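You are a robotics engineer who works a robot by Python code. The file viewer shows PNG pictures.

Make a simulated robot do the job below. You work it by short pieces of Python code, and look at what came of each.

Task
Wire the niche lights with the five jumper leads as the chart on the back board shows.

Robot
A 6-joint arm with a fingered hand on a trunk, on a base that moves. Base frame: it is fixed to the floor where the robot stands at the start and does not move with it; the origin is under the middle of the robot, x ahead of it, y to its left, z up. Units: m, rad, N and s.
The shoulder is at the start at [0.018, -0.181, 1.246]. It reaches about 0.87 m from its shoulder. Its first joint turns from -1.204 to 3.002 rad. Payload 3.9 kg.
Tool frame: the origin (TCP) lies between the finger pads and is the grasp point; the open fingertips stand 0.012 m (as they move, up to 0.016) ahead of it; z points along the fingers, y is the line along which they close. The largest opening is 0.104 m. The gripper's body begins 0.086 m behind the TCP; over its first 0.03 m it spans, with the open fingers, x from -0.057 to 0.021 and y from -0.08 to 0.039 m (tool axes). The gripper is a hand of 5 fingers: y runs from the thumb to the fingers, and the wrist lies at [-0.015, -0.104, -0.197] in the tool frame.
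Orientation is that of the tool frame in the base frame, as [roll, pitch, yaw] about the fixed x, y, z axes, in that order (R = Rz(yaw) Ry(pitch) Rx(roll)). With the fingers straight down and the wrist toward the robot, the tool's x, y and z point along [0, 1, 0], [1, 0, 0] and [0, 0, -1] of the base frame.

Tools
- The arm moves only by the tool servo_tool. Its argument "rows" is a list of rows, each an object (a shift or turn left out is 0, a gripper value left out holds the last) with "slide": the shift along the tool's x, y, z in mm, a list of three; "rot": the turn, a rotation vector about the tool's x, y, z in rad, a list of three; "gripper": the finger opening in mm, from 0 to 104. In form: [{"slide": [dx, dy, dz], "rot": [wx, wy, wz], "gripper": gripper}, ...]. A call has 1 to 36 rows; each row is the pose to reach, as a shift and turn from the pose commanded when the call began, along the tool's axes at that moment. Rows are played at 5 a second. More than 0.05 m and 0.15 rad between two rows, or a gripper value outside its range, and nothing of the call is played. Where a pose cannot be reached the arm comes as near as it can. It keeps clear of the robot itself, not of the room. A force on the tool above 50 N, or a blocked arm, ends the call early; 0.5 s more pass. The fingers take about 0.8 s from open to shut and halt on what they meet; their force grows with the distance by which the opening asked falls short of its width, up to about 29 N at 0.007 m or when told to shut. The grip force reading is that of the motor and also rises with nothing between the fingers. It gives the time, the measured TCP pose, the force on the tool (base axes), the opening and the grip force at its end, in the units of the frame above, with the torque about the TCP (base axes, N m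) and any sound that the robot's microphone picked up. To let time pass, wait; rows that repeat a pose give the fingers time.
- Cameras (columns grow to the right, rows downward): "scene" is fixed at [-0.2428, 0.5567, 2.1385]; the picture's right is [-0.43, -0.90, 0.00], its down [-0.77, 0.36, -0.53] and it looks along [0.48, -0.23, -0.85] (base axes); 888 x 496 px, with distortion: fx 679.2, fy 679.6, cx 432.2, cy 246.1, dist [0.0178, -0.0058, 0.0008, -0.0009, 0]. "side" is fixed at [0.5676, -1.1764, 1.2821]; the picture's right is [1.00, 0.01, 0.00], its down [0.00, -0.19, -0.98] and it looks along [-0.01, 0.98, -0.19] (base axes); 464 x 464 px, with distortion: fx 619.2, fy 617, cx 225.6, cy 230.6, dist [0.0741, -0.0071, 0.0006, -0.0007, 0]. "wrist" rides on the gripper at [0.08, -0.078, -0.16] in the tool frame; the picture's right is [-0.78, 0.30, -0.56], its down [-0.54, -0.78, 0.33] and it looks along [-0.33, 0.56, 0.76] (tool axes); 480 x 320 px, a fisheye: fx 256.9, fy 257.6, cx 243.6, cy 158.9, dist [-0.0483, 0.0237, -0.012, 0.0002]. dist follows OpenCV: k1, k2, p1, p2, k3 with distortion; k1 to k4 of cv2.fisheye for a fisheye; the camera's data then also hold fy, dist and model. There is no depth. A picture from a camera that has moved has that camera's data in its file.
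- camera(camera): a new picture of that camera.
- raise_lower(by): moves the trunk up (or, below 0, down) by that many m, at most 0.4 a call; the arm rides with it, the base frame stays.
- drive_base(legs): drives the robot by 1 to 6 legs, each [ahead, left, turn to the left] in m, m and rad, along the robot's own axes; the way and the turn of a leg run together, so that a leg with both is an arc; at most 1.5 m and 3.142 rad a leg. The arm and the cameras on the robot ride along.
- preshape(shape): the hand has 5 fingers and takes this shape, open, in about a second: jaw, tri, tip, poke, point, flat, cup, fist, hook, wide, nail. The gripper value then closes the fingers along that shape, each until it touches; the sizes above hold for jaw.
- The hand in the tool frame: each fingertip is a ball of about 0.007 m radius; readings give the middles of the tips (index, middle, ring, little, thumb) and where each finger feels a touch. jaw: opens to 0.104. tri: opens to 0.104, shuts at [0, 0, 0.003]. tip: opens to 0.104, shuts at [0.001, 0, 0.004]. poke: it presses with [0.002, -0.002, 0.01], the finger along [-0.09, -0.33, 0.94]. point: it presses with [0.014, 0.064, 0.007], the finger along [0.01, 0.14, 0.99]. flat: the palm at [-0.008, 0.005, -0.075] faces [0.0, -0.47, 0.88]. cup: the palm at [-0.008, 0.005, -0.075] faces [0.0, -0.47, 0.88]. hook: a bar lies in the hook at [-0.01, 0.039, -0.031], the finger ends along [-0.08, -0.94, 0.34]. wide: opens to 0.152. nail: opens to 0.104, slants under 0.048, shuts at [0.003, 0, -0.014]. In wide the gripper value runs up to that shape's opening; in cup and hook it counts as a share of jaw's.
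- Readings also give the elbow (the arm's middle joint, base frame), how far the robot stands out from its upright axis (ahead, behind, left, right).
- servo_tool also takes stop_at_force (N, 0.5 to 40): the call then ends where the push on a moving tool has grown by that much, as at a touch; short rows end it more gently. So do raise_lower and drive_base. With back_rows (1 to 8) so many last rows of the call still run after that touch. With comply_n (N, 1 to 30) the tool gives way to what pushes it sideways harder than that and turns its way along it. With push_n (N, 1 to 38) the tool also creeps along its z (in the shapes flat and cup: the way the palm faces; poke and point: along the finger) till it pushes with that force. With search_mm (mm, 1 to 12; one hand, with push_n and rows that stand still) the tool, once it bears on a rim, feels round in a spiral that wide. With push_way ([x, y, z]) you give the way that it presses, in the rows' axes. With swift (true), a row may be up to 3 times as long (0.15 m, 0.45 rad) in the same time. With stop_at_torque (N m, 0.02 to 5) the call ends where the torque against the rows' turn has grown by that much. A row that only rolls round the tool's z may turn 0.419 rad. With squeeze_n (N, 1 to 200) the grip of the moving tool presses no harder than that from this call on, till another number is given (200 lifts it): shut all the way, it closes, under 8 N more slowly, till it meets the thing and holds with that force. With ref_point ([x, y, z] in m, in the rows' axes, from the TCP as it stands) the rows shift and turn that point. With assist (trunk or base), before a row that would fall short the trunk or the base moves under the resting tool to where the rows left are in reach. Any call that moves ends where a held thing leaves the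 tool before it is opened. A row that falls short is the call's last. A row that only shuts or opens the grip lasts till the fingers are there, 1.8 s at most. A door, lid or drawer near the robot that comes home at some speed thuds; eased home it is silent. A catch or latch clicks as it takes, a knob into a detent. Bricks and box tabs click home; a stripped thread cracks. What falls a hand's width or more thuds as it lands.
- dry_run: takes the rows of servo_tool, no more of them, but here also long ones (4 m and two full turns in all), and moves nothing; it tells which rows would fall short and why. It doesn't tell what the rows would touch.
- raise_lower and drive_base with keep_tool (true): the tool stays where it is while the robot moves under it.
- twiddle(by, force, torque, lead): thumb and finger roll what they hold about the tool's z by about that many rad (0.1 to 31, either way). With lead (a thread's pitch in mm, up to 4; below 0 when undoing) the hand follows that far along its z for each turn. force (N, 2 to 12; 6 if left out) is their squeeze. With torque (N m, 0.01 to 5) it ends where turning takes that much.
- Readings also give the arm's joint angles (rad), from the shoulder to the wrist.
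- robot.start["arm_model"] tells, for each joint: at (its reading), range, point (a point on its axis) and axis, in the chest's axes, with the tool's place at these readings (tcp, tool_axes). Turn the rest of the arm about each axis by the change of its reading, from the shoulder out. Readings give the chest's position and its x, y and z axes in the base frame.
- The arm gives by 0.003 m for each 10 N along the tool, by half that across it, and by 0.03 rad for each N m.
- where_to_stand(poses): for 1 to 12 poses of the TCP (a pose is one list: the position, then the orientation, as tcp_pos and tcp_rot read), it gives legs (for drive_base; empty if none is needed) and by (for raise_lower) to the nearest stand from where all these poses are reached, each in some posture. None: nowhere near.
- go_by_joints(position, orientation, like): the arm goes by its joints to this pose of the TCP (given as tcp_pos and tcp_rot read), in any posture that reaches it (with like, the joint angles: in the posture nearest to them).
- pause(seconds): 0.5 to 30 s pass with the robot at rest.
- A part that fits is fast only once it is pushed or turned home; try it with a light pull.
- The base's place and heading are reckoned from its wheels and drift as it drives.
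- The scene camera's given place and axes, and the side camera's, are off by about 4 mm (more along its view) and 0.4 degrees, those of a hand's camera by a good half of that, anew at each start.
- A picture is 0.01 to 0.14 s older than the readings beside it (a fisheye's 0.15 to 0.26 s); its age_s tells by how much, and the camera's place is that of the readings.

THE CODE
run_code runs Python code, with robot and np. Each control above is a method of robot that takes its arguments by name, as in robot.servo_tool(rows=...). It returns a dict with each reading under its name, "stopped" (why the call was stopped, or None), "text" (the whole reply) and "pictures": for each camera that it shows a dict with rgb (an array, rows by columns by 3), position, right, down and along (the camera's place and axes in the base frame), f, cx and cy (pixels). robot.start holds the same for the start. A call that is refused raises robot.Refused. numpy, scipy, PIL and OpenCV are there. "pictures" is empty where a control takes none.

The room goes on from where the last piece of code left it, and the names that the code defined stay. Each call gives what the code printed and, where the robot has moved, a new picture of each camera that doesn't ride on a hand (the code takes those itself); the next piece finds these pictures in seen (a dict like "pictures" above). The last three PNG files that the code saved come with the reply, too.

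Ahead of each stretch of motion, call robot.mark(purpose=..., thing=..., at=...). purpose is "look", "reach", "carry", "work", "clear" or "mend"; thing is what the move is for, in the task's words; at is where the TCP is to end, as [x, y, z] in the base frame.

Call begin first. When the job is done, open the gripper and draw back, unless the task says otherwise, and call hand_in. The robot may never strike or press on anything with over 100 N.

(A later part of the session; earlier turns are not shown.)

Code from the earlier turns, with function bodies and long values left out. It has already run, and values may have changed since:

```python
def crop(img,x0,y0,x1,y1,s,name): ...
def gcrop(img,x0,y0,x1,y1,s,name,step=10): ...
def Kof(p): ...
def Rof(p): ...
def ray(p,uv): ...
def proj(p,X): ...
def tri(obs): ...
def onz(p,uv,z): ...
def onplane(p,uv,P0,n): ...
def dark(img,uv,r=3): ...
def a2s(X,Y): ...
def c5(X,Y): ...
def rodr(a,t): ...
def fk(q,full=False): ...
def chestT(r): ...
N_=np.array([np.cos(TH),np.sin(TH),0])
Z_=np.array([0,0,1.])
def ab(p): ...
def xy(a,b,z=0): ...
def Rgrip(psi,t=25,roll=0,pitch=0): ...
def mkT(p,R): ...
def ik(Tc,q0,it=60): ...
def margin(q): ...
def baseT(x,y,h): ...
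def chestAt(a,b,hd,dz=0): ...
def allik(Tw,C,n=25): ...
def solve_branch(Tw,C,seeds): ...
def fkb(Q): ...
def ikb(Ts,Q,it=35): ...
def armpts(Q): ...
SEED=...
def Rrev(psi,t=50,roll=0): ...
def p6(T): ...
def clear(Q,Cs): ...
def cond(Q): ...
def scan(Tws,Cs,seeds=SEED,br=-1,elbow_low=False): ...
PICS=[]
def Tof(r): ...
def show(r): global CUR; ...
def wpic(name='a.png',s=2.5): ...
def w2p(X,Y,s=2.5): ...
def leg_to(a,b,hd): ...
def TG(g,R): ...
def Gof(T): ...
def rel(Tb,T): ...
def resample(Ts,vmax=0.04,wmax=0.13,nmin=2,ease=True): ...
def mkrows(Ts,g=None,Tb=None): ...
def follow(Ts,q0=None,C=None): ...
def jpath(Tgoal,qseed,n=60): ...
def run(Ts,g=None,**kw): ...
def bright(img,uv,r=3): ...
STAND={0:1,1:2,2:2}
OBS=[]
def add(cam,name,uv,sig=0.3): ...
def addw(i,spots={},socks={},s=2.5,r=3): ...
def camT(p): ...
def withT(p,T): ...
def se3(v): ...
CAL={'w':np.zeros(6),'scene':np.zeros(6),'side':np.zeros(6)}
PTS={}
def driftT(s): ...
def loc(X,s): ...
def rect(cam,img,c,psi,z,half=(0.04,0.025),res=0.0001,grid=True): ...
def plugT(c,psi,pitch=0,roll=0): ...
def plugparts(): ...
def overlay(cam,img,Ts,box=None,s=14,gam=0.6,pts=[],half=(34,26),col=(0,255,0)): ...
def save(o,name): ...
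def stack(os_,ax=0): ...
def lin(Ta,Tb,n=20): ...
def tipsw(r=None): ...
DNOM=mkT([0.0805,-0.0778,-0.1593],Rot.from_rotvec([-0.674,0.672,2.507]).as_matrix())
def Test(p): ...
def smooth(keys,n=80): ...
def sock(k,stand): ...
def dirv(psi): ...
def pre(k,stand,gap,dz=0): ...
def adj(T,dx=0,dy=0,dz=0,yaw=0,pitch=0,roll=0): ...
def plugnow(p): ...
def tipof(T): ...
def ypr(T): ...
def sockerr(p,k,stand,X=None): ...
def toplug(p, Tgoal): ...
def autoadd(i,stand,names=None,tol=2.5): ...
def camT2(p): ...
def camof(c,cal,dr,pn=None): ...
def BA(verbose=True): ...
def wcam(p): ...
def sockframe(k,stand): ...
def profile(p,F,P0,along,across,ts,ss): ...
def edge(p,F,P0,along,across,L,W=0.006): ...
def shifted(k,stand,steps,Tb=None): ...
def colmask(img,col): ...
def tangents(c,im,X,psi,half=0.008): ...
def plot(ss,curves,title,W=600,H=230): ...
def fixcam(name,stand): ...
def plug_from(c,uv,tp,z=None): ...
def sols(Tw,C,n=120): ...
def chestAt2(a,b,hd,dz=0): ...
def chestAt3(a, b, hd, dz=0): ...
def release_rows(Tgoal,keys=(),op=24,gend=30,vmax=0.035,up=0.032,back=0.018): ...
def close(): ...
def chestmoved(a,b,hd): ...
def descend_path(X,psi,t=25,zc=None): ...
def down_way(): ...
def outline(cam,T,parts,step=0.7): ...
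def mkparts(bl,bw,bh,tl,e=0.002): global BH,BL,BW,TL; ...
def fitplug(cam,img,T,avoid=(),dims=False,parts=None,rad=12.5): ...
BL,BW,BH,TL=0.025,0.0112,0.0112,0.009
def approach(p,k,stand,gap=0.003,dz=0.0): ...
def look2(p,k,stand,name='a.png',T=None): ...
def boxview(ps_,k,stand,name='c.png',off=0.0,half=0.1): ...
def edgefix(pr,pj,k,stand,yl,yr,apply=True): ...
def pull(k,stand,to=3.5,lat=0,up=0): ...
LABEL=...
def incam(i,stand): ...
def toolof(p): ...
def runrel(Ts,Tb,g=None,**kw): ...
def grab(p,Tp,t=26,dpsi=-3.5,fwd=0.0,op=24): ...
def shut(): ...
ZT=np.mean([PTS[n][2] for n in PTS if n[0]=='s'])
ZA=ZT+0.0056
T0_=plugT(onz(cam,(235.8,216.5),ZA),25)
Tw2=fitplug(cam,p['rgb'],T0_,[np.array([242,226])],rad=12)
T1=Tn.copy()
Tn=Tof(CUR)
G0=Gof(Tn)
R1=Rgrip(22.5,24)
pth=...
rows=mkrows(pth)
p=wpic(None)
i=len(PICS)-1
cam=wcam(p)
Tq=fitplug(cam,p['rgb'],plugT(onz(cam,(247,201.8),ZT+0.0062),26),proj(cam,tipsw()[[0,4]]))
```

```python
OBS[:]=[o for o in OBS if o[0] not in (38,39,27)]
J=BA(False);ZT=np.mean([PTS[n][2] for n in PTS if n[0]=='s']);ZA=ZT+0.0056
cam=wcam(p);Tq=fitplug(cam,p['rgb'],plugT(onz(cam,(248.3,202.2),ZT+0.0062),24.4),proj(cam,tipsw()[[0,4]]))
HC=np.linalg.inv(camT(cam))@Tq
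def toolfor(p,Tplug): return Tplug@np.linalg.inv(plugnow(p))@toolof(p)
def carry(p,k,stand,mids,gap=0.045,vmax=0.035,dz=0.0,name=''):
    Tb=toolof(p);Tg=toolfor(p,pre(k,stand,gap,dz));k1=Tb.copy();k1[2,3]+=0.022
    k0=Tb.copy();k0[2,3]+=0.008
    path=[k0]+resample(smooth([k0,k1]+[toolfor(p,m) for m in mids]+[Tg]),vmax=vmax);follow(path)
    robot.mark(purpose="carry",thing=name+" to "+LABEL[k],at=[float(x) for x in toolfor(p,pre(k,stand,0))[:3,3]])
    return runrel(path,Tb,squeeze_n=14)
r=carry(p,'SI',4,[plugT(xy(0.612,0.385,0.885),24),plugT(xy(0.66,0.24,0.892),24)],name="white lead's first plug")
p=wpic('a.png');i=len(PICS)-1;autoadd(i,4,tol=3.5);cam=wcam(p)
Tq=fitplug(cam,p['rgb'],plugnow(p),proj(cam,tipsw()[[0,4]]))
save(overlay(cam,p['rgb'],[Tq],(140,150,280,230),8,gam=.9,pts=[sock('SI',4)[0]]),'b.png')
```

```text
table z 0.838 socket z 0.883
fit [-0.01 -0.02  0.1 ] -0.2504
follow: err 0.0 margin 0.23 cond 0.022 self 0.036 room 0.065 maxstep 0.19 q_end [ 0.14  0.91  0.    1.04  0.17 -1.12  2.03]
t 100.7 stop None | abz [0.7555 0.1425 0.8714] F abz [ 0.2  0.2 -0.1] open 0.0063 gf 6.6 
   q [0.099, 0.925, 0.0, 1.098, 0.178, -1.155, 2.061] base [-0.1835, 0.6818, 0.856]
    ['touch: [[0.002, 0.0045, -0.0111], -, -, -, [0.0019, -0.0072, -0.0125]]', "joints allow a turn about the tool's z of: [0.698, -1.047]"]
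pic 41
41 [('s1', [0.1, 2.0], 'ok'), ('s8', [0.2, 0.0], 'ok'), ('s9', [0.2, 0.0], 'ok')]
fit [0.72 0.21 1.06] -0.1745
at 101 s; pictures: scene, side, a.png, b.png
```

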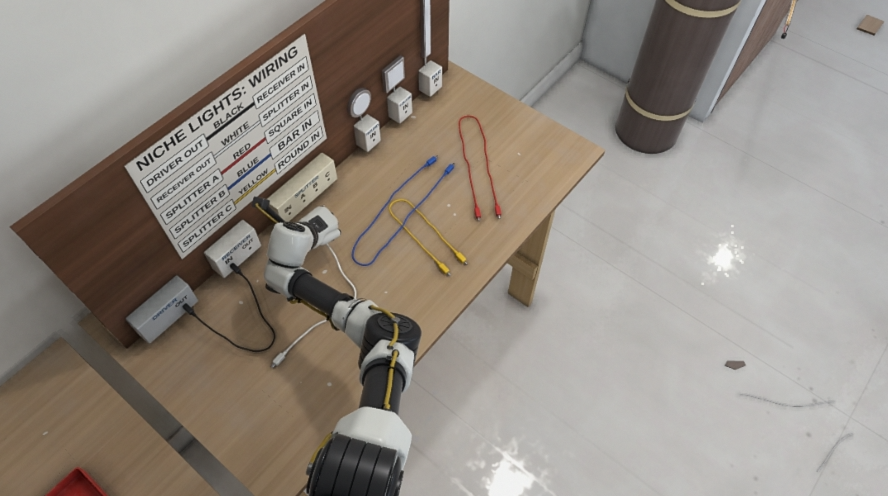

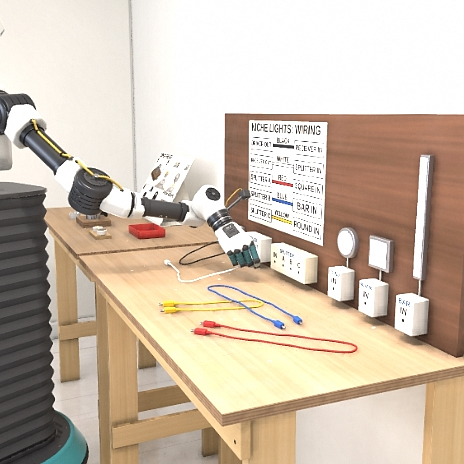

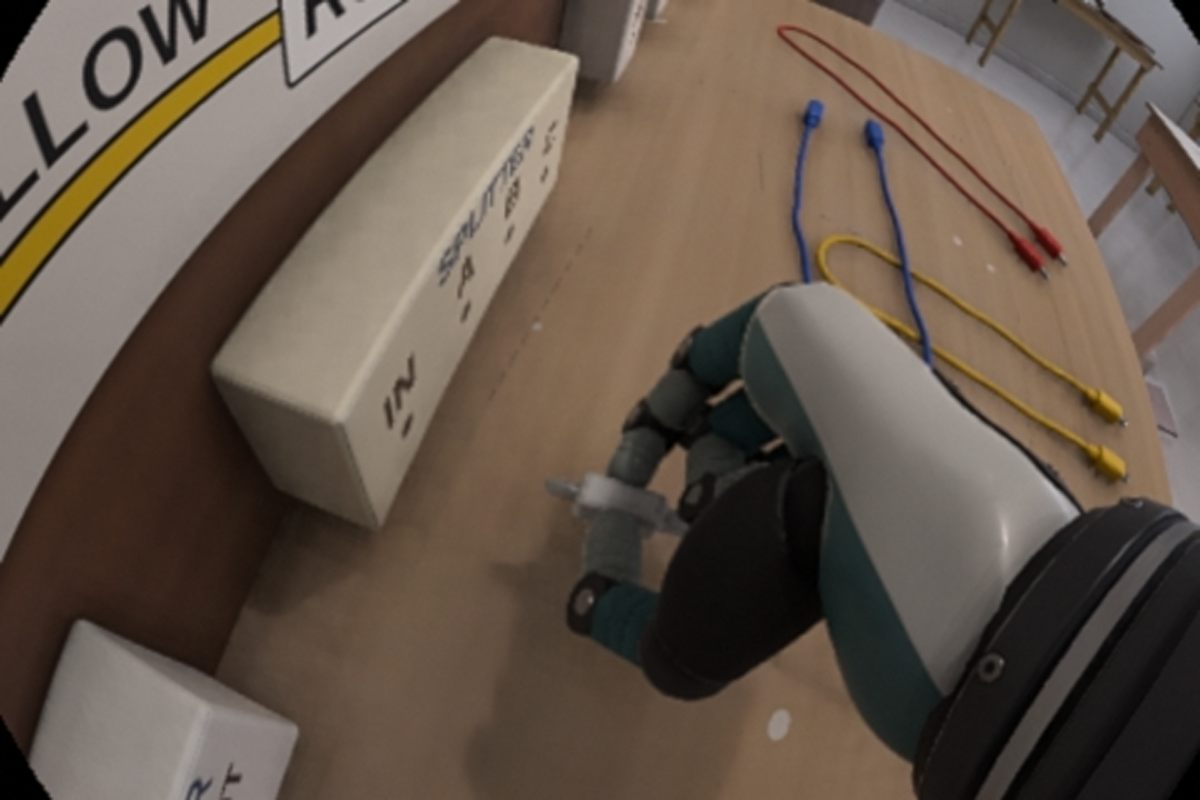

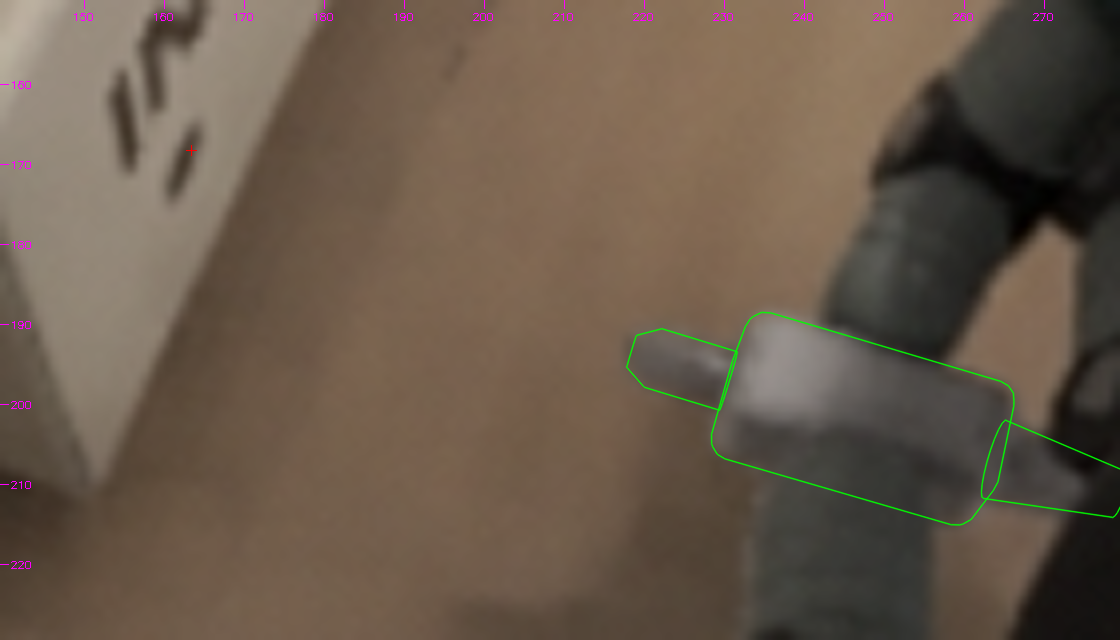

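```python
def addsock(i,d,r=5):
    for k,uv in d.items():
        OBS[:]=[o for o in OBS if not(o[0]==i and o[1]==k)]
        u=dark(PICS[i]['rgb'],w2p(*uv),r);u=dark(PICS[i]['rgb'],u,r);add(i,k,u,0.2);print(k,u.round(2),end=' ')
    print()
HC=np.linalg.inv(camT(cam))@Tq
addsock(41,dict(SI=(407,425)),5);addsock(41,dict(A=(465,311),B=(509,234),C=(545,175)),3)
J=BA();print('plug in tool',(DNOM@se3(CAL['w'])@HC)[:3,3]);sockerr(p,'SI',4)
def approach(p,k,stand,gap=0.003,dz=0.0):
    Tb=toolof(p);Tg=toolfor(p,pre(k,stand,gap,dz));m=toolfor(p,pre(k,stand,gap+0.016,dz))
    path=resample(smooth([Tb,m,Tg]),vmax=0.012);follow(path);return runrel(path,Tb)
PR=p;r=approach(p,'SI',4)
p=wpic(None);i=len(PICS)-1;STAND[i]=4
boxview([PR,p],'SI',4,off=-0.055,half=0.11)
edgefix(PR,p,'SI',4,0.027,-0.153)
cam=wcam(p);Tq=fitplug(cam,p['rgb'],plugnow(p),proj(cam,tipsw()[[0,4]]));HC=np.linalg.inv(camT(cam))@Tq
sockerr(p,'SI',4);look2(p,'SI',4)
```

```text
SI [162.34 169.89] 
A [185.9  124.18] B [203.37  93.07] C [217.3   69.48] 
scene rms 0.07 []; side rms 0.15 []; 0 rms 0.09 []; 1 rms 0.05 []; 2 rms 0.07 []; w0 rms 0.01 []; 3 rms 0.09 []; 6 rms 0.08 []; 24 rms 0.08 []; 30 rms 0.08 []; 31 rms 0.08 []; 32 rms 0.16 []; 37 rms 0.11 []; 40 rms 0.04 []; 41 rms 0.09 []; 
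 {'w': array([-0.0023,  0.0015, -0.0003,  0.0002,  0.0008,  0.0004]), 'scene': array([ 0.0012, -0.001 , -0.0092, -0.0014,  0.0053,  0.0132]), 'side': array([ 0.0007, -0.0008,  0.0047,  0.0025, -0.0002, -0.005 ])} {1: array([ 0.0063, -0.0095,  0.0052]), 2: array([ 0.0088, -0.0183,  0.0077]), 3: array([ 0.0131, -0.0189,  0.0117]), 4: array([ 0.0111, -0.0173,  0.0095])}
table z 0.8387 socket z 0.8835
plug in tool [ 0.0022 -0.0019 -0.0107]
socket from tip: ahead 44.2 left -1.6 up 2.3 mm; plug ypr [25.8  0.2  0. ] want 23.8
follow: err 0.0 margin 0.66 cond 0.045 self 0.133 room 0.09 maxstep 0.09 q_end [ 0.49  0.8   0.    0.69 -0.02 -1.04  1.9 ]
t 103.0 stop None | abz [0.7963 0.1386 0.8722] F abz [-0.2 -0.1  0.6] open 0.0063 gf 6.2 
   q [0.461, 0.808, 0.0, 0.731, -0.009, -1.065, 1.904] base [-0.1835, 0.6818, 0.856]
    ['touch: [[0.0024, 0.0049, -0.0125], -, -, -, [0.0024, -0.0071, -0.0124]]', "joints allow a turn about the tool's z of: [0.175, -1.222]"]
pic 42
edges [[25.77, -157.06], [25.93, -156.86]] camera really: left -0.14 up 0.03 mm
fit [-0.17  0.01 -0.03] -0.1723
socket from tip: ahead 3.0 left 1.3 up 0.4 mm; plug ypr [24.  -0.3 -0.1] want 23.8
at 103 s; pictures: scene, side, c.png, a.png
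```

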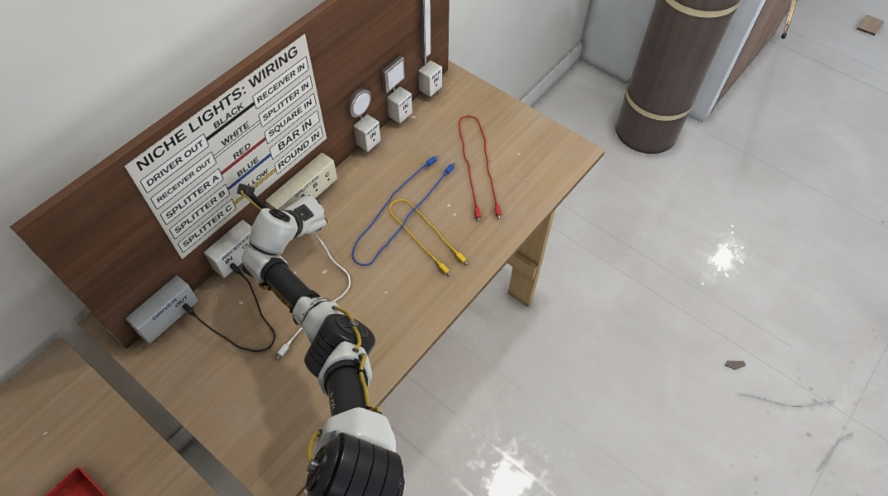

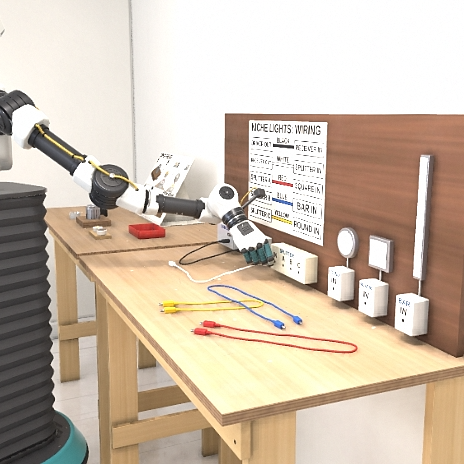

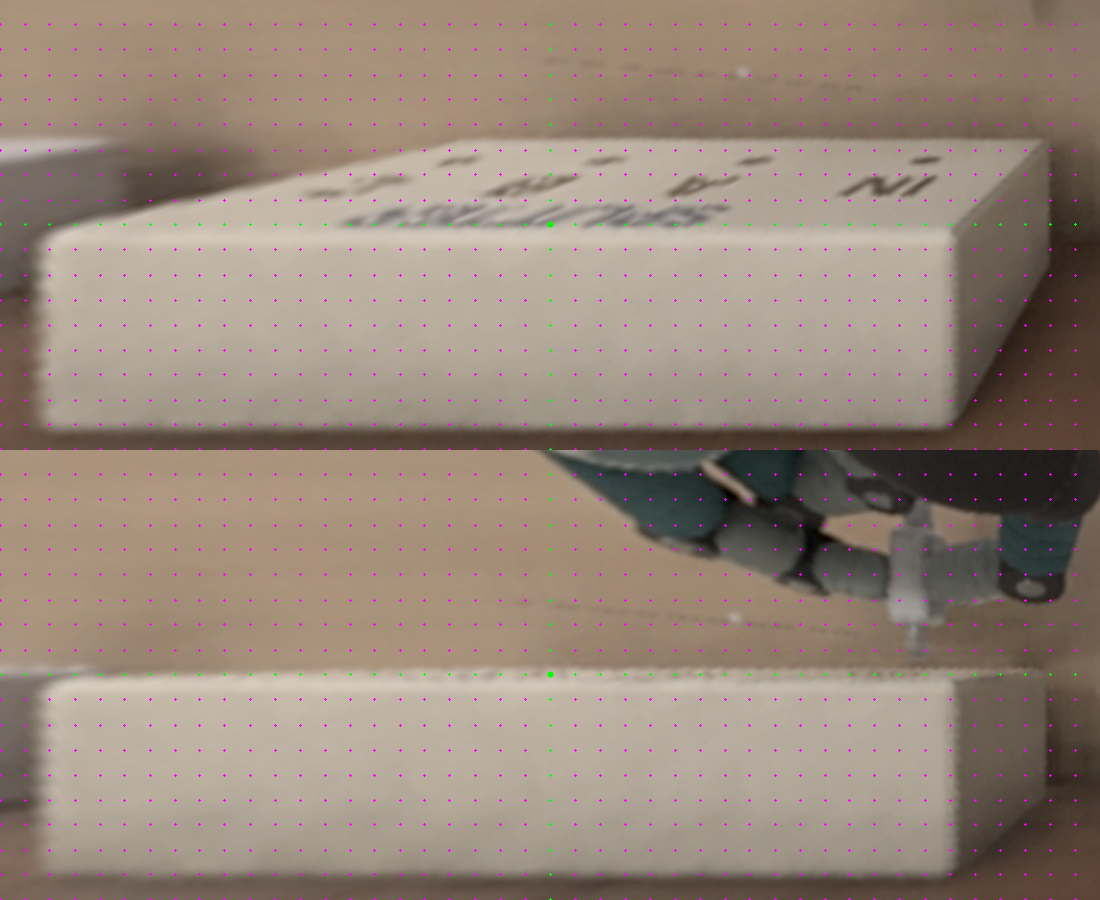

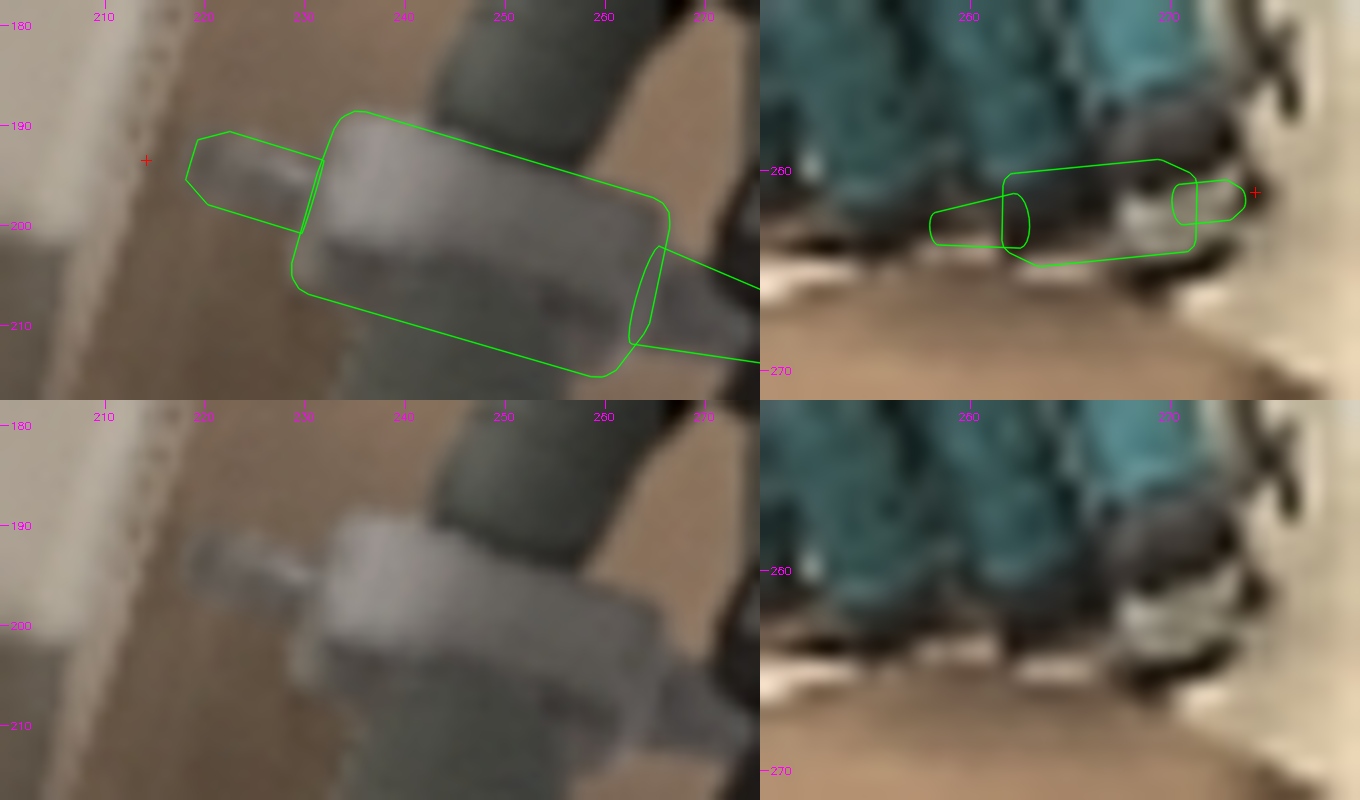

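```python
def press(p,k,stand,name,lat=0.0003,dz=0.0,extra=7.0,F=12):
    Tb=toolof(p);Pg=pre(k,stand,0.0018,dz);Pg[:3,3]+=lat*Pg[:3,1];Tg=toolfor(p,Pg)
    tot=1.8+TL*1000+extra
    path=[Tg]+shifted(k,stand,[(x,0,0) for x in np.r_[1.2,2.6,np.linspace(4.4,tot,7)]],Tg)
    robot.mark(purpose="work",thing=name+" into "+LABEL[k],at=[float(x) for x in Tg[:3,3]+0.012*N_])
    return runrel(path,Tb,stop_at_force=F,squeeze_n=20)
def after(k,stand,PR,yl,yr,name='a.png'):
    p=wpic(None);STAND[len(PICS)-1]=stand;edgefix(PR,p,k,stand,yl,yr);sockerr(p,k,stand);look2(p,k,stand,name);return p
r=press(p,'SI',4,"white lead's first plug")
p=after('SI',4,PR,0.026,-0.157)
```

```text
t 105.8 stop stopped in row 10: the force on the tool changed by as much as was asked; the commanded pose now lies on the row's line, as far along as the tool got | abz [0.8096 0.1401 0.873 ] F abz [-4.5  0.8  0.1] open 0.0061 gf 19.7 
   q [0.613, 0.771, 0.0, 0.541, -0.099, -0.976, 1.874] base [-0.1834, 0.6818, 0.856]
    ['touch: [[0.0014, 0.0039, -0.0089], -, -, -, [-0.0006, -0.0067, -0.0107]]', "joints allow a turn about the tool's z of: [0.0, -1.222]", 'heard: snap', "stopped in row 10: the force on the tool changed by as much as was asked; the commanded pose now lies on the row's line, as far along as the tool got"]
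pic 43
edges [[25.77, -157.15], [26.11, -156.19]] camera really: left -0.17 up 0.42 mm
socket from tip: ahead -11.3 left 0.3 up -0.9 mm; plug ypr [23.8  0.1 -0.1] want 23.8
at 106 s; pictures: scene, side, a.png
```

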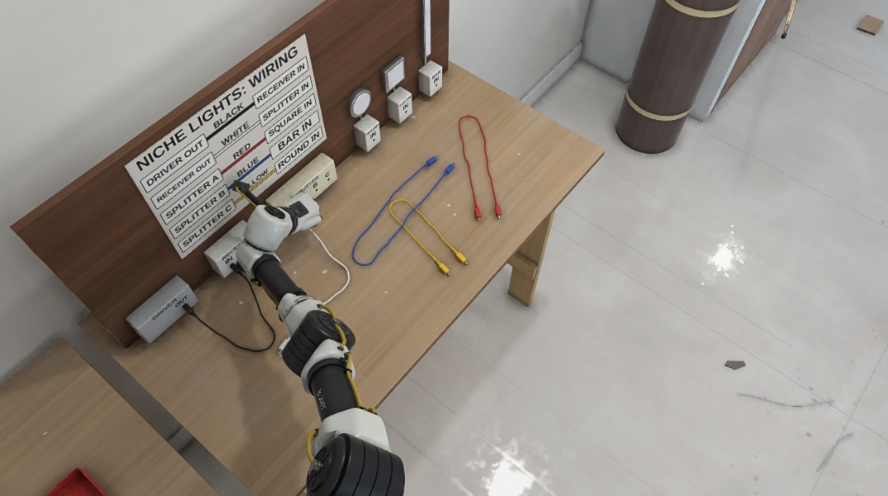

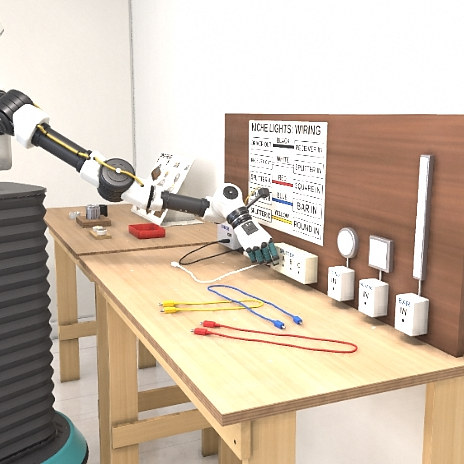

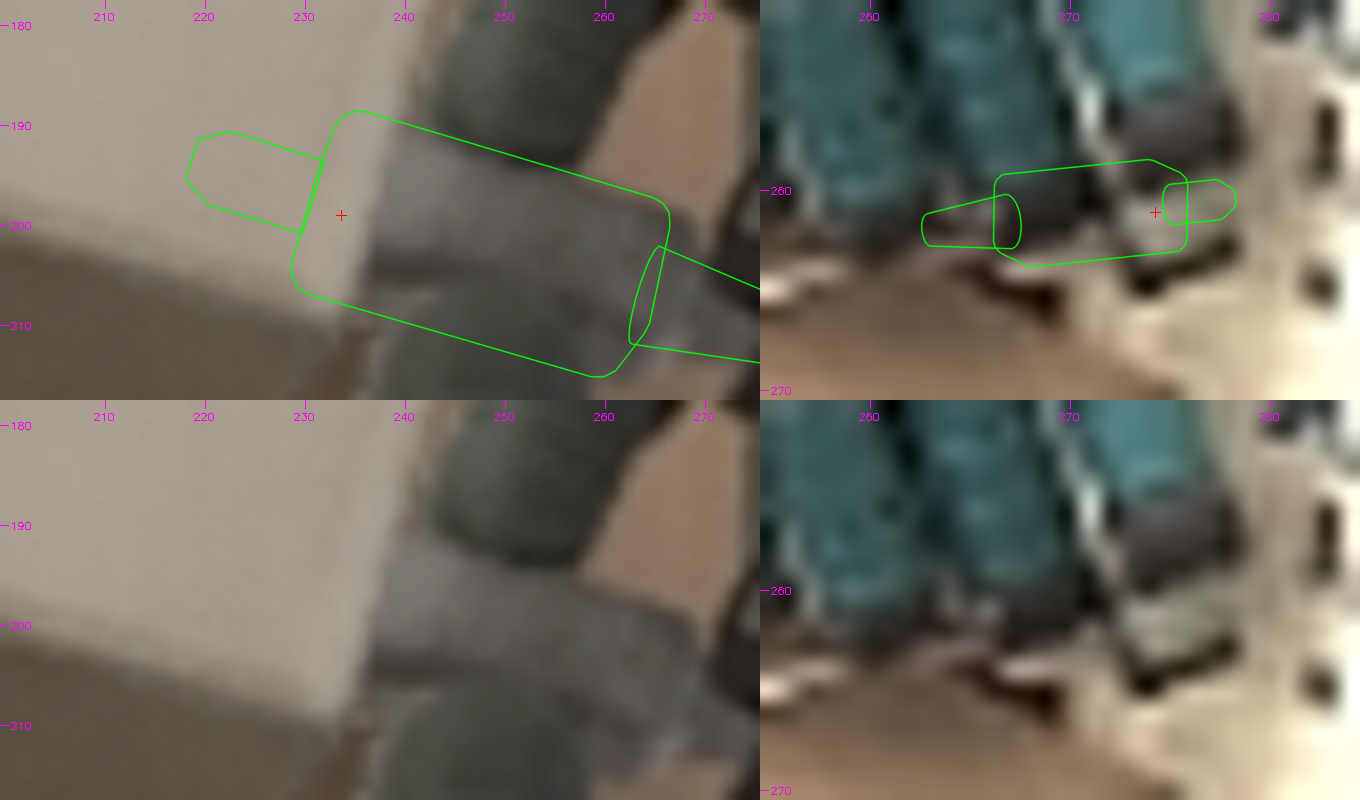

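```python
def pull(k,stand,d):
    pth=shifted(k,stand,[(-d*f,0,0) for f in (0.4,0.75,1)])
    robot.mark(purpose="work",thing="light pull on the plug in "+LABEL[k],at=[float(x) for x in np.array(CUR['tcp_pos'])-0.002*N_])
    return run(pth)
r=pull('SI',4,5.0)
scn=robot.camera(camera='scene')['pictures']['scene']['rgb'];cS=fixcam('scene',4)
gcrop(scn,225,290,345,380,9,'a.png')
```

```text
t 106.9 stop None | abz [0.8085 0.1406 0.8724] F abz [ 1.1  0.6 -0.2] open 0.0055 gf 16.7 
   q [0.55, 0.784, 0.0, 0.627, -0.063, -1.018, 1.888] base [-0.1834, 0.6818, 0.856]
    ['touch: [[0.0022, 0.004, -0.0102], -, -, -, [0.0017, -0.0076, -0.0106]]', "joints allow a turn about the tool's z of: [0.175, -1.222]"]
   end err mm [ 3.8  0.4 -0.6] deg [-0.02  0.   -0.21]
at 107 s; pictures: scene, side, a.png
```

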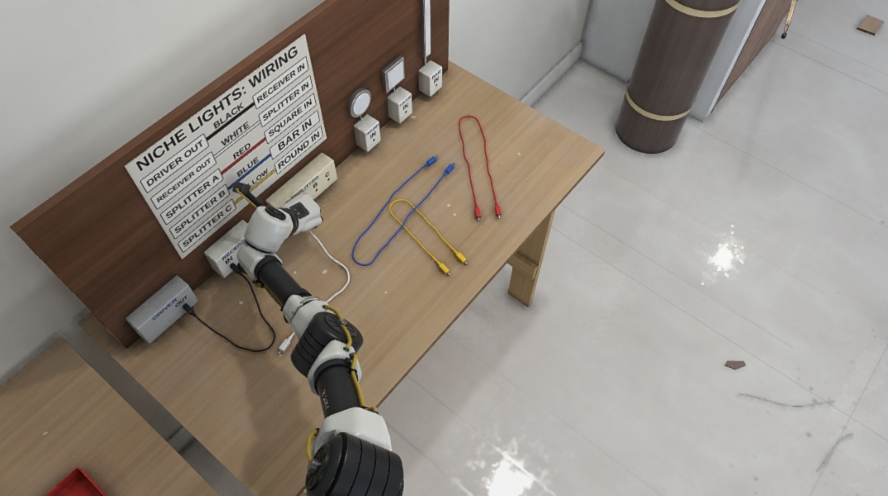

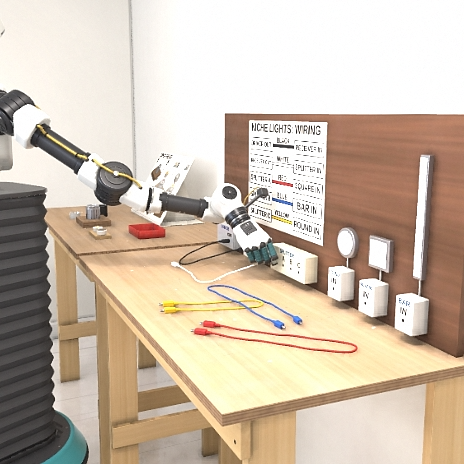

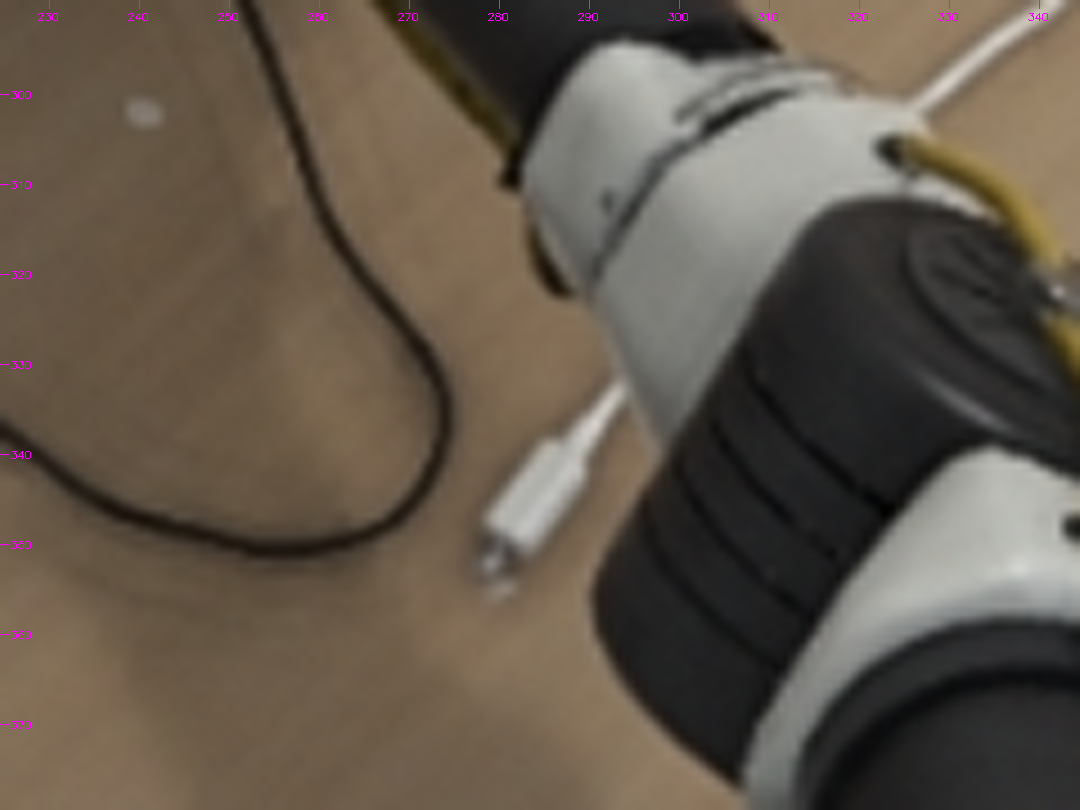

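```python
r=run(shifted('SI',4,[(-0.8,0,0),(-1.5,0,0)]))
X,ps_=plug_from(cS,(284.1,345),(278.3,353));Tw1=fitplug(cS,scn,plugT(X,ps_));print(ab(Tw1[:3,3]),ypr(Tw1))
GT=np.array([0.003,-0.0012,-0.014])
Tg=TG([Tw1[0,3],Tw1[1,3],ZT+0.036],Rgrip(ypr(Tw1)[0]-3,24))
mid=TG(xy(0.71,0.235,0.925),Rgrip(55,24));mid2=TG(xy(0.63,0.335,0.905),Rgrip(98,24))
path,rows=release_rows(Tg,[mid,mid2],op=24,gend=22,up=0.034,back=0.02);Qs=follow(path);print(len(rows));print(Qs[::3].round(2))
print(robot.dry_run(rows=rows)['text'])
```

```text
t 108.0 stop None | abz [0.807  0.1401 0.8744] F abz [3.2 1.7 0.2] open 0.0058 gf 19.8 
   q [0.536, 0.787, 0.0, 0.648, -0.054, -1.025, 1.89] base [-0.1835, 0.6818, 0.856]
    ['touch: [[0.0008, 0.0036, -0.009], -, -, -, [0.002, -0.0085, -0.0101]]', "joints allow a turn about the tool's z of: [0.175, -1.222]"]
   end err mm [ 0.  -0.6  2. ] deg [0.09 0.06 0.05]
fit [-1.31 -0.33  0.45] -0.401
[0.6167 0.3695 0.8436] [125.3  -0.    0. ]
follow: err 0.5092 margin 0.0 cond 0.0 self 0.115 room 0.048 maxstep 1.93 q_end [-1.06  1.44  0.    1.32 -0.76  0.16  2.74]
20
[[ 0.58  0.78  0.    0.58 -0.07 -0.99  1.88]
 [ 0.37  0.87  0.    0.9   0.08 -1.17  1.92]
 [-0.42  1.29  0.    1.48  0.46 -0.96  2.25]
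 [-0.52  1.46  0.    2.12  1.04 -0.7   1.61]
 [-0.49  1.24  0.    2.37  1.48 -0.62  0.92]
 [-1.02  1.48  0.    1.32 -0.87  0.04  3.  ]
 [-1.07  1.45  0.    1.31 -0.76  0.15  2.79]]
would fall short: row 8, 9, 10, 11, 12, 13, 14, 15, 16, 17, 18, 19, 20 (row 8: the arm can't take that pose from this posture; short by 0.022 m and 0.105 rad; the last pose is in reach with the trunk moved by 0.05 m; with assist the robot looks for a place from which the rows are in reach)
fingertips at the last pose, as now bent (base frame): [[0.41, 0.601, 0.872], [0.416, 0.571, 0.909], [0.423, 0.554, 0.909], [0.429, 0.543, 0.908], [0.391, 0.59, 0.874]]
at 108 s; pictures: scene, side
```

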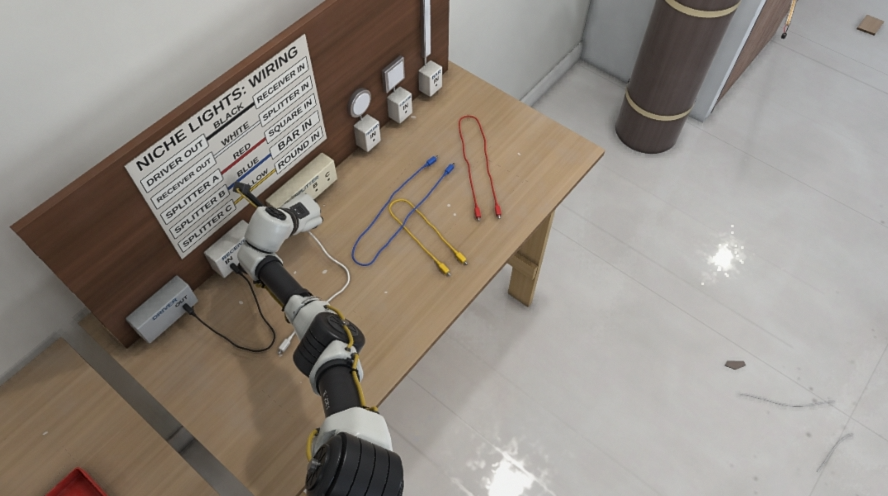

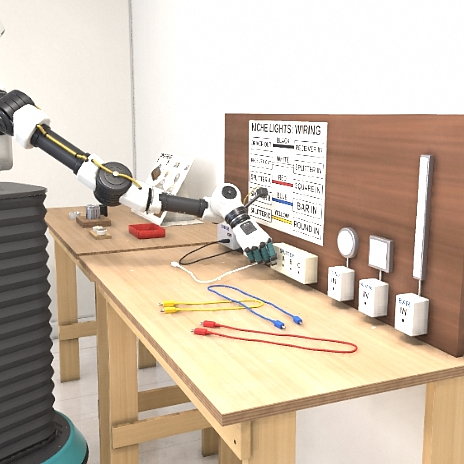

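```python
def Tsock(k,stand,t=24,gap=-0.011,roll=0):
    X,psi=sock(k,stand);return TG(X-dirv(psi)*(gap+BL/2+TL)+[0,0,0.003],Rgrip(psi-2,t,roll))
pw=ypr(Tw1)[0]-3;Xw=Tw1[:3,3]
Tl=[TG([Xw[0],Xw[1],ZT+0.009],Rgrip(pw,24)),TG([Xw[0],Xw[1],ZT+0.05],Rgrip(pw,24)),TG(xy(0.66,0.31,0.895),Rgrip(75,24)),Tsock('RO',4,gap=0.05),Tsock('RO',4,gap=-0.016)]
grid=[(a,b,hd,-0.04) for a in (0.07,0.10,0.125) for b in np.arange(0.36,0.76,0.02) for hd in (-5,0,5,10,15,20,25,30)]
Cs=np.array([chestAt3(*g) for g in grid]);S,Q=scan(np.array(Tl),Cs,SEED[[0,1]],-1,False)
for i in np.argsort(-S.min(1))[:10]: print('  ',np.round(grid[i],2),S[i].round(2),Q[i][0].round(2))
```

```text
[ 0.07  0.56 25.   -0.04] [0.69 0.5  0.64 0.52 0.51] [-0.29  0.89  0.    1.83  0.83 -0.68  0.66]
   [ 0.07  0.54 25.   -0.04] [0.67 0.57 0.63 0.49 0.52] [-0.24  0.81  0.    1.84  0.77 -0.75  0.65]
   [ 0.12  0.68 10.   -0.04] [0.75 0.67 0.71 0.47 0.48] [-0.12  0.86  0.    1.72  1.16 -0.82  0.17]
   [ 0.12  0.64 15.   -0.04] [0.66 0.47 0.62 0.47 0.57] [-0.29  0.93  0.    1.83  1.05 -0.68  0.41]
   [ 0.1   0.6  20.   -0.04] [0.67 0.46 0.61 0.5  0.61] [-0.31  0.92  0.    1.84  0.92 -0.66  0.55]
   [ 0.1   0.58 20.   -0.04] [0.65 0.55 0.6  0.44 0.58] [-0.27  0.84  0.    1.87  0.85 -0.74  0.56]
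   [ 0.1   0.64 15.   -0.04] [0.73 0.65 0.7  0.49 0.44] [-0.16  0.86  0.    1.75  1.06 -0.78  0.32]
   [ 0.07  0.52 25.   -0.04] [0.66 0.56 0.63 0.44 0.53] [-0.19  0.73  0.    1.85  0.71 -0.82  0.64]
   [ 0.1   0.62 15.   -0.04] [0.74 0.63 0.68 0.43 0.49] [-0.14  0.8   0.    1.78  0.98 -0.82  0.35]
   [ 0.1   0.54 25.   -0.04] [0.58 0.44 0.53 0.43 0.55] [-0.37  0.86  0.    1.93  0.69 -0.68  0.78]
at 108 s; pictures: none, as the robot has not moved
```

```python
Tm=TG(xy(0.725,0.215,0.922),Rgrip(42,24))
path,rows=release_rows(Tm,[],op=24,gend=22,up=0.034,back=0.02);Qs=follow(path)
C5=chestmoved(0.122,0.68,11)
nxt=resample(smooth([Tm,mid2,Tg]),vmax=0.03);q5,e=ik(np.linalg.inv(C5)@Tm,Qs[-1]);print(q5,e);follow(nxt,q0=q5,C=C5)
robot.mark(purpose="clear",thing="white plug in SPLITTER IN",at=[float(x) for x in Tm[:3,3]])
r=show(robot.servo_tool(rows=rows,squeeze_n=14))
robot.mark(purpose="reach",thing="white lead's second plug",at=[float(Xw[0]),float(Xw[1]),0.835])
lg=leg_to(0.122,0.68,11);print(lg)
r=show(robot.drive_base(legs=[lg],keep_tool=True))
p=wpic('a.png');i=len(PICS)-1;autoadd(i,5,tol=6)
```

```text
follow: err 0.0553 margin 0.55 cond 0.006 self 0.134 room 0.08 maxstep 0.29 q_end [-0.56  1.38  0.    1.63  0.46 -0.94  2.39]
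[ 0.2606  0.6533  0.      1.435   0.0397 -1.2357  1.5892] 9.923029893704367e-06
follow: err 0.0 margin 0.61 cond 0.049 self 0.103 room 0.108 maxstep 0.25 q_end [-0.2   0.97  0.    1.8   1.18 -0.77  0.29]
t 110.8 stop None | abz [0.7382 0.1936 0.9061] F abz [ 0.4  0.2 -0.3] open 0.0222 gf 0.1 
   q [-0.592, 1.417, 0.0, 1.546, 0.485, -0.932, 2.47] base [-0.1835, 0.6818, 0.856]
    ["out of reach, approached as far as the arm can: row 8 (row 8: the arm can't take that pose from this posture; short by 0.014 m and 0.035 rad)", "joints allow a turn about the tool's z of: [1.396, 0.0]"]
[-0.004509171662283613, -0.01483532206645247, -0.22768146928204136]
t 114.0 stop None | abz [0.7362 0.195  0.9079] F abz [ 0.1  0.3 -0.4] open 0.0222 gf 0.0 
   q [0.323, 0.649, 0.0, 1.349, 0.01, -1.246, 1.616] base [-0.174, 0.6656, 0.632]
pic 44
44 [('C', [-0.5, -0.4], 'ok'), ('RO', [-1.8, -0.3], 'ok'), ('s3', [-1.1, 0.5], 'ok'), ('s8', [-0.3, -0.1], 'ok'), ('s9', [-0.4, 0.0], 'ok')]
at 114 s; pictures: scene, side, a.png
```

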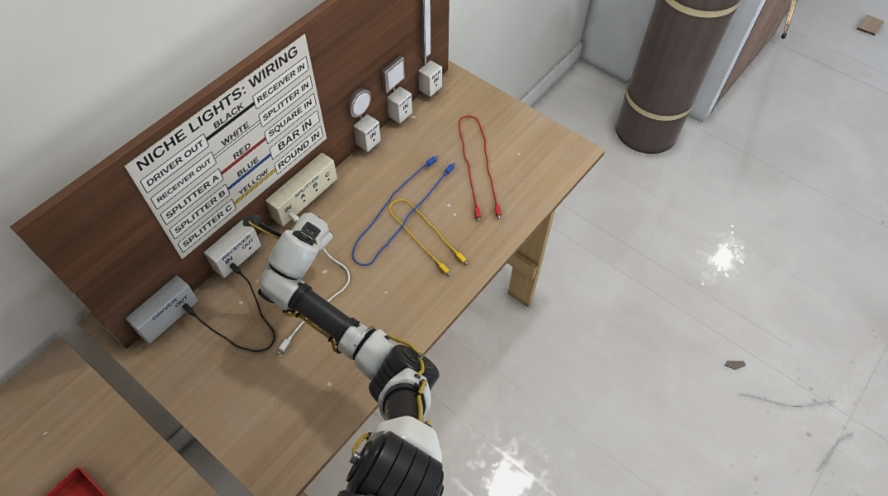

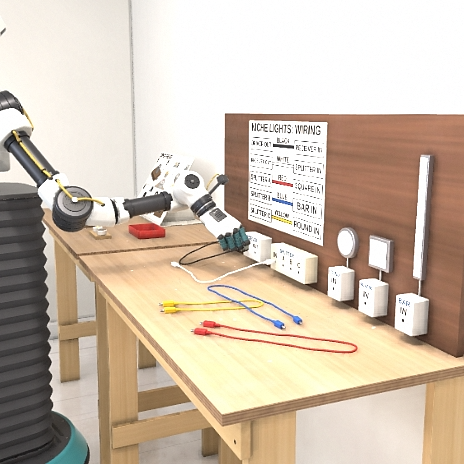

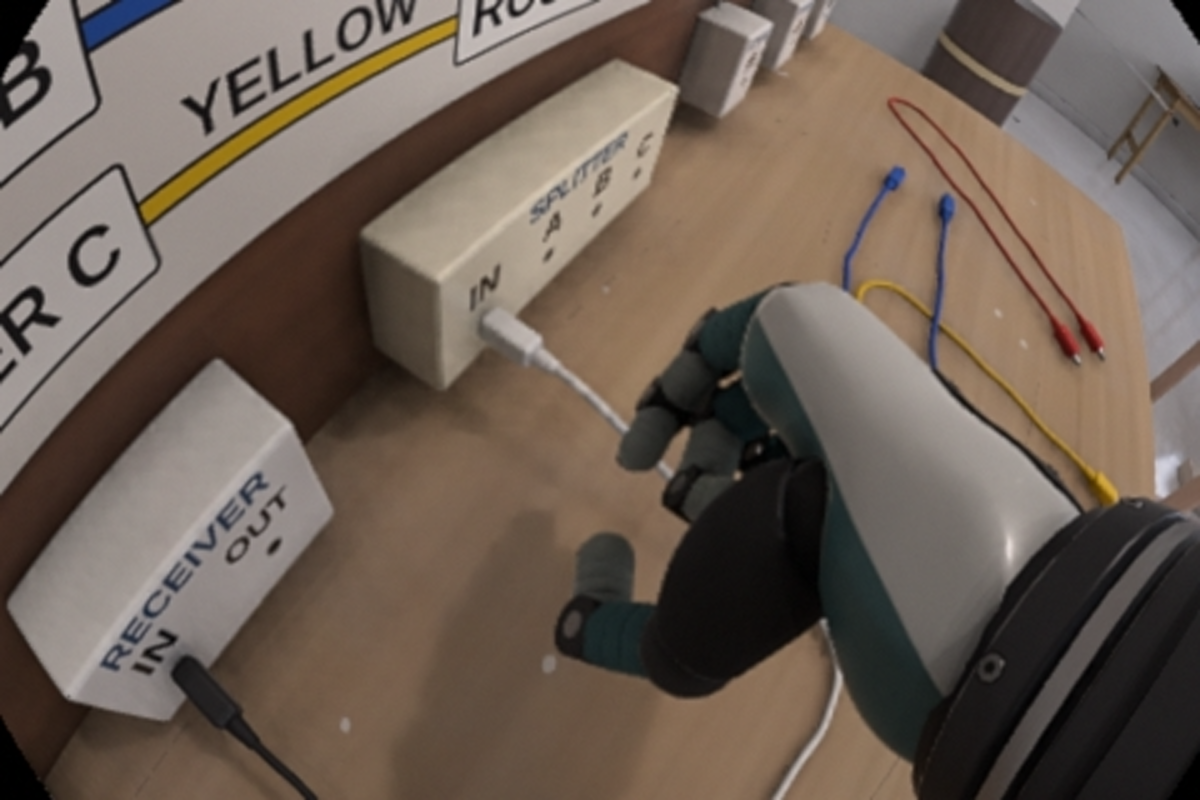

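```python
_follow=follow
def follow(Ts,q0=None,C=None,strict=True):
    C=chestT(CUR) if C is None else C
    q=np.array(CUR['joint angles'] if q0 is None else q0,float);qs=q.copy();Qs=[];es=[]
    for T in Ts:
        q,e=ik(np.linalg.inv(C)@T,q);Qs.append(q);es.append(e)
    Qs=np.array(Qs);c1,c2=clear(Qs,np.tile(C,(len(Qs),1,1)))
    print('follow: n',len(Ts),'err',round(max(es),4),'margin',round(min(margin(q) for q in Qs),2),'cond',cond(Qs).min().round(3),'self',c1.min().round(3),'room',c2.min().round(3),'maxstep',np.abs(np.diff(np.vstack([qs,Qs]),axis=0)).max().round(2),'q_end',Qs[-1].round(2))
    if strict: assert max(es)<0.002 and c2.min()>0.01 and c1.min()>0.0,'path not fit'
    return Qs
addsock(44,dict(A=(548,255),B=(597,211)),3)
Tw1t=driftT(4)@Tw1
J=BA(False);ZT=np.mean([PTS[n][2] for n in PTS if n[0]=='s']);ZA=ZT+0.0056
cS=fixcam('scene',5);X,ps_=plug_from(cS,(284.3,344.6),(278.5,352.6));Tw1=fitplug(cS,seen['scene']['rgb'],plugT(X,ps_));print(ab(Tw1[:3,3]),ypr(Tw1))
Tb=toolof(p);Tg=TG([Tw1[0,3],Tw1[1,3],ZT+0.036],Rgrip(ypr(Tw1)[0]-3,24))
path=resample(smooth([Tb,TG(xy(0.645,0.315,0.908),Rgrip(92,24)),Tg]),vmax=0.03);follow(path)
r=runrel(path,Tb,(22,22))
p=wpic('a.png');i=len(PICS)-1;autoadd(i,5,tol=3.5);cam=wcam(p)
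save(overlay(cam,p['rgb'],[Tw1],s=10,pts=tipsw()[[0,4]],half=(50,46),gam=.9),'b.png')
```

```text
A [218.94 101.57] B [238.15  83.63] 
table z 0.8387 socket z 0.8835
fit [-0.08 -0.49  0.77] -0.3915
[0.6173 0.3707 0.8443] [126.  -0.   0.]
follow: n 14 err 0.0 margin 0.66 cond 0.052 self 0.104 room 0.109 maxstep 0.22 q_end [-0.19  0.97  0.    1.79  1.2  -0.77  0.27]
t 117.9 stop None | abz [0.619  0.3735 0.8602] F abz [0.1 0.  0.2] open 0.0222 gf 0.1 
   q [-0.187, 0.972, 0.0, 1.803, 1.183, -0.778, 0.284] base [-0.174, 0.6656, 0.632]
    ["joints allow a turn about the tool's z of: [1.745, -1.745]"]
pic 45
45 [('A', [0.6, 1.5], 'ok'), ('RO', [1.1, 1.7], 'ok')]
at 118 s; pictures: scene, side, a.png, b.png
```

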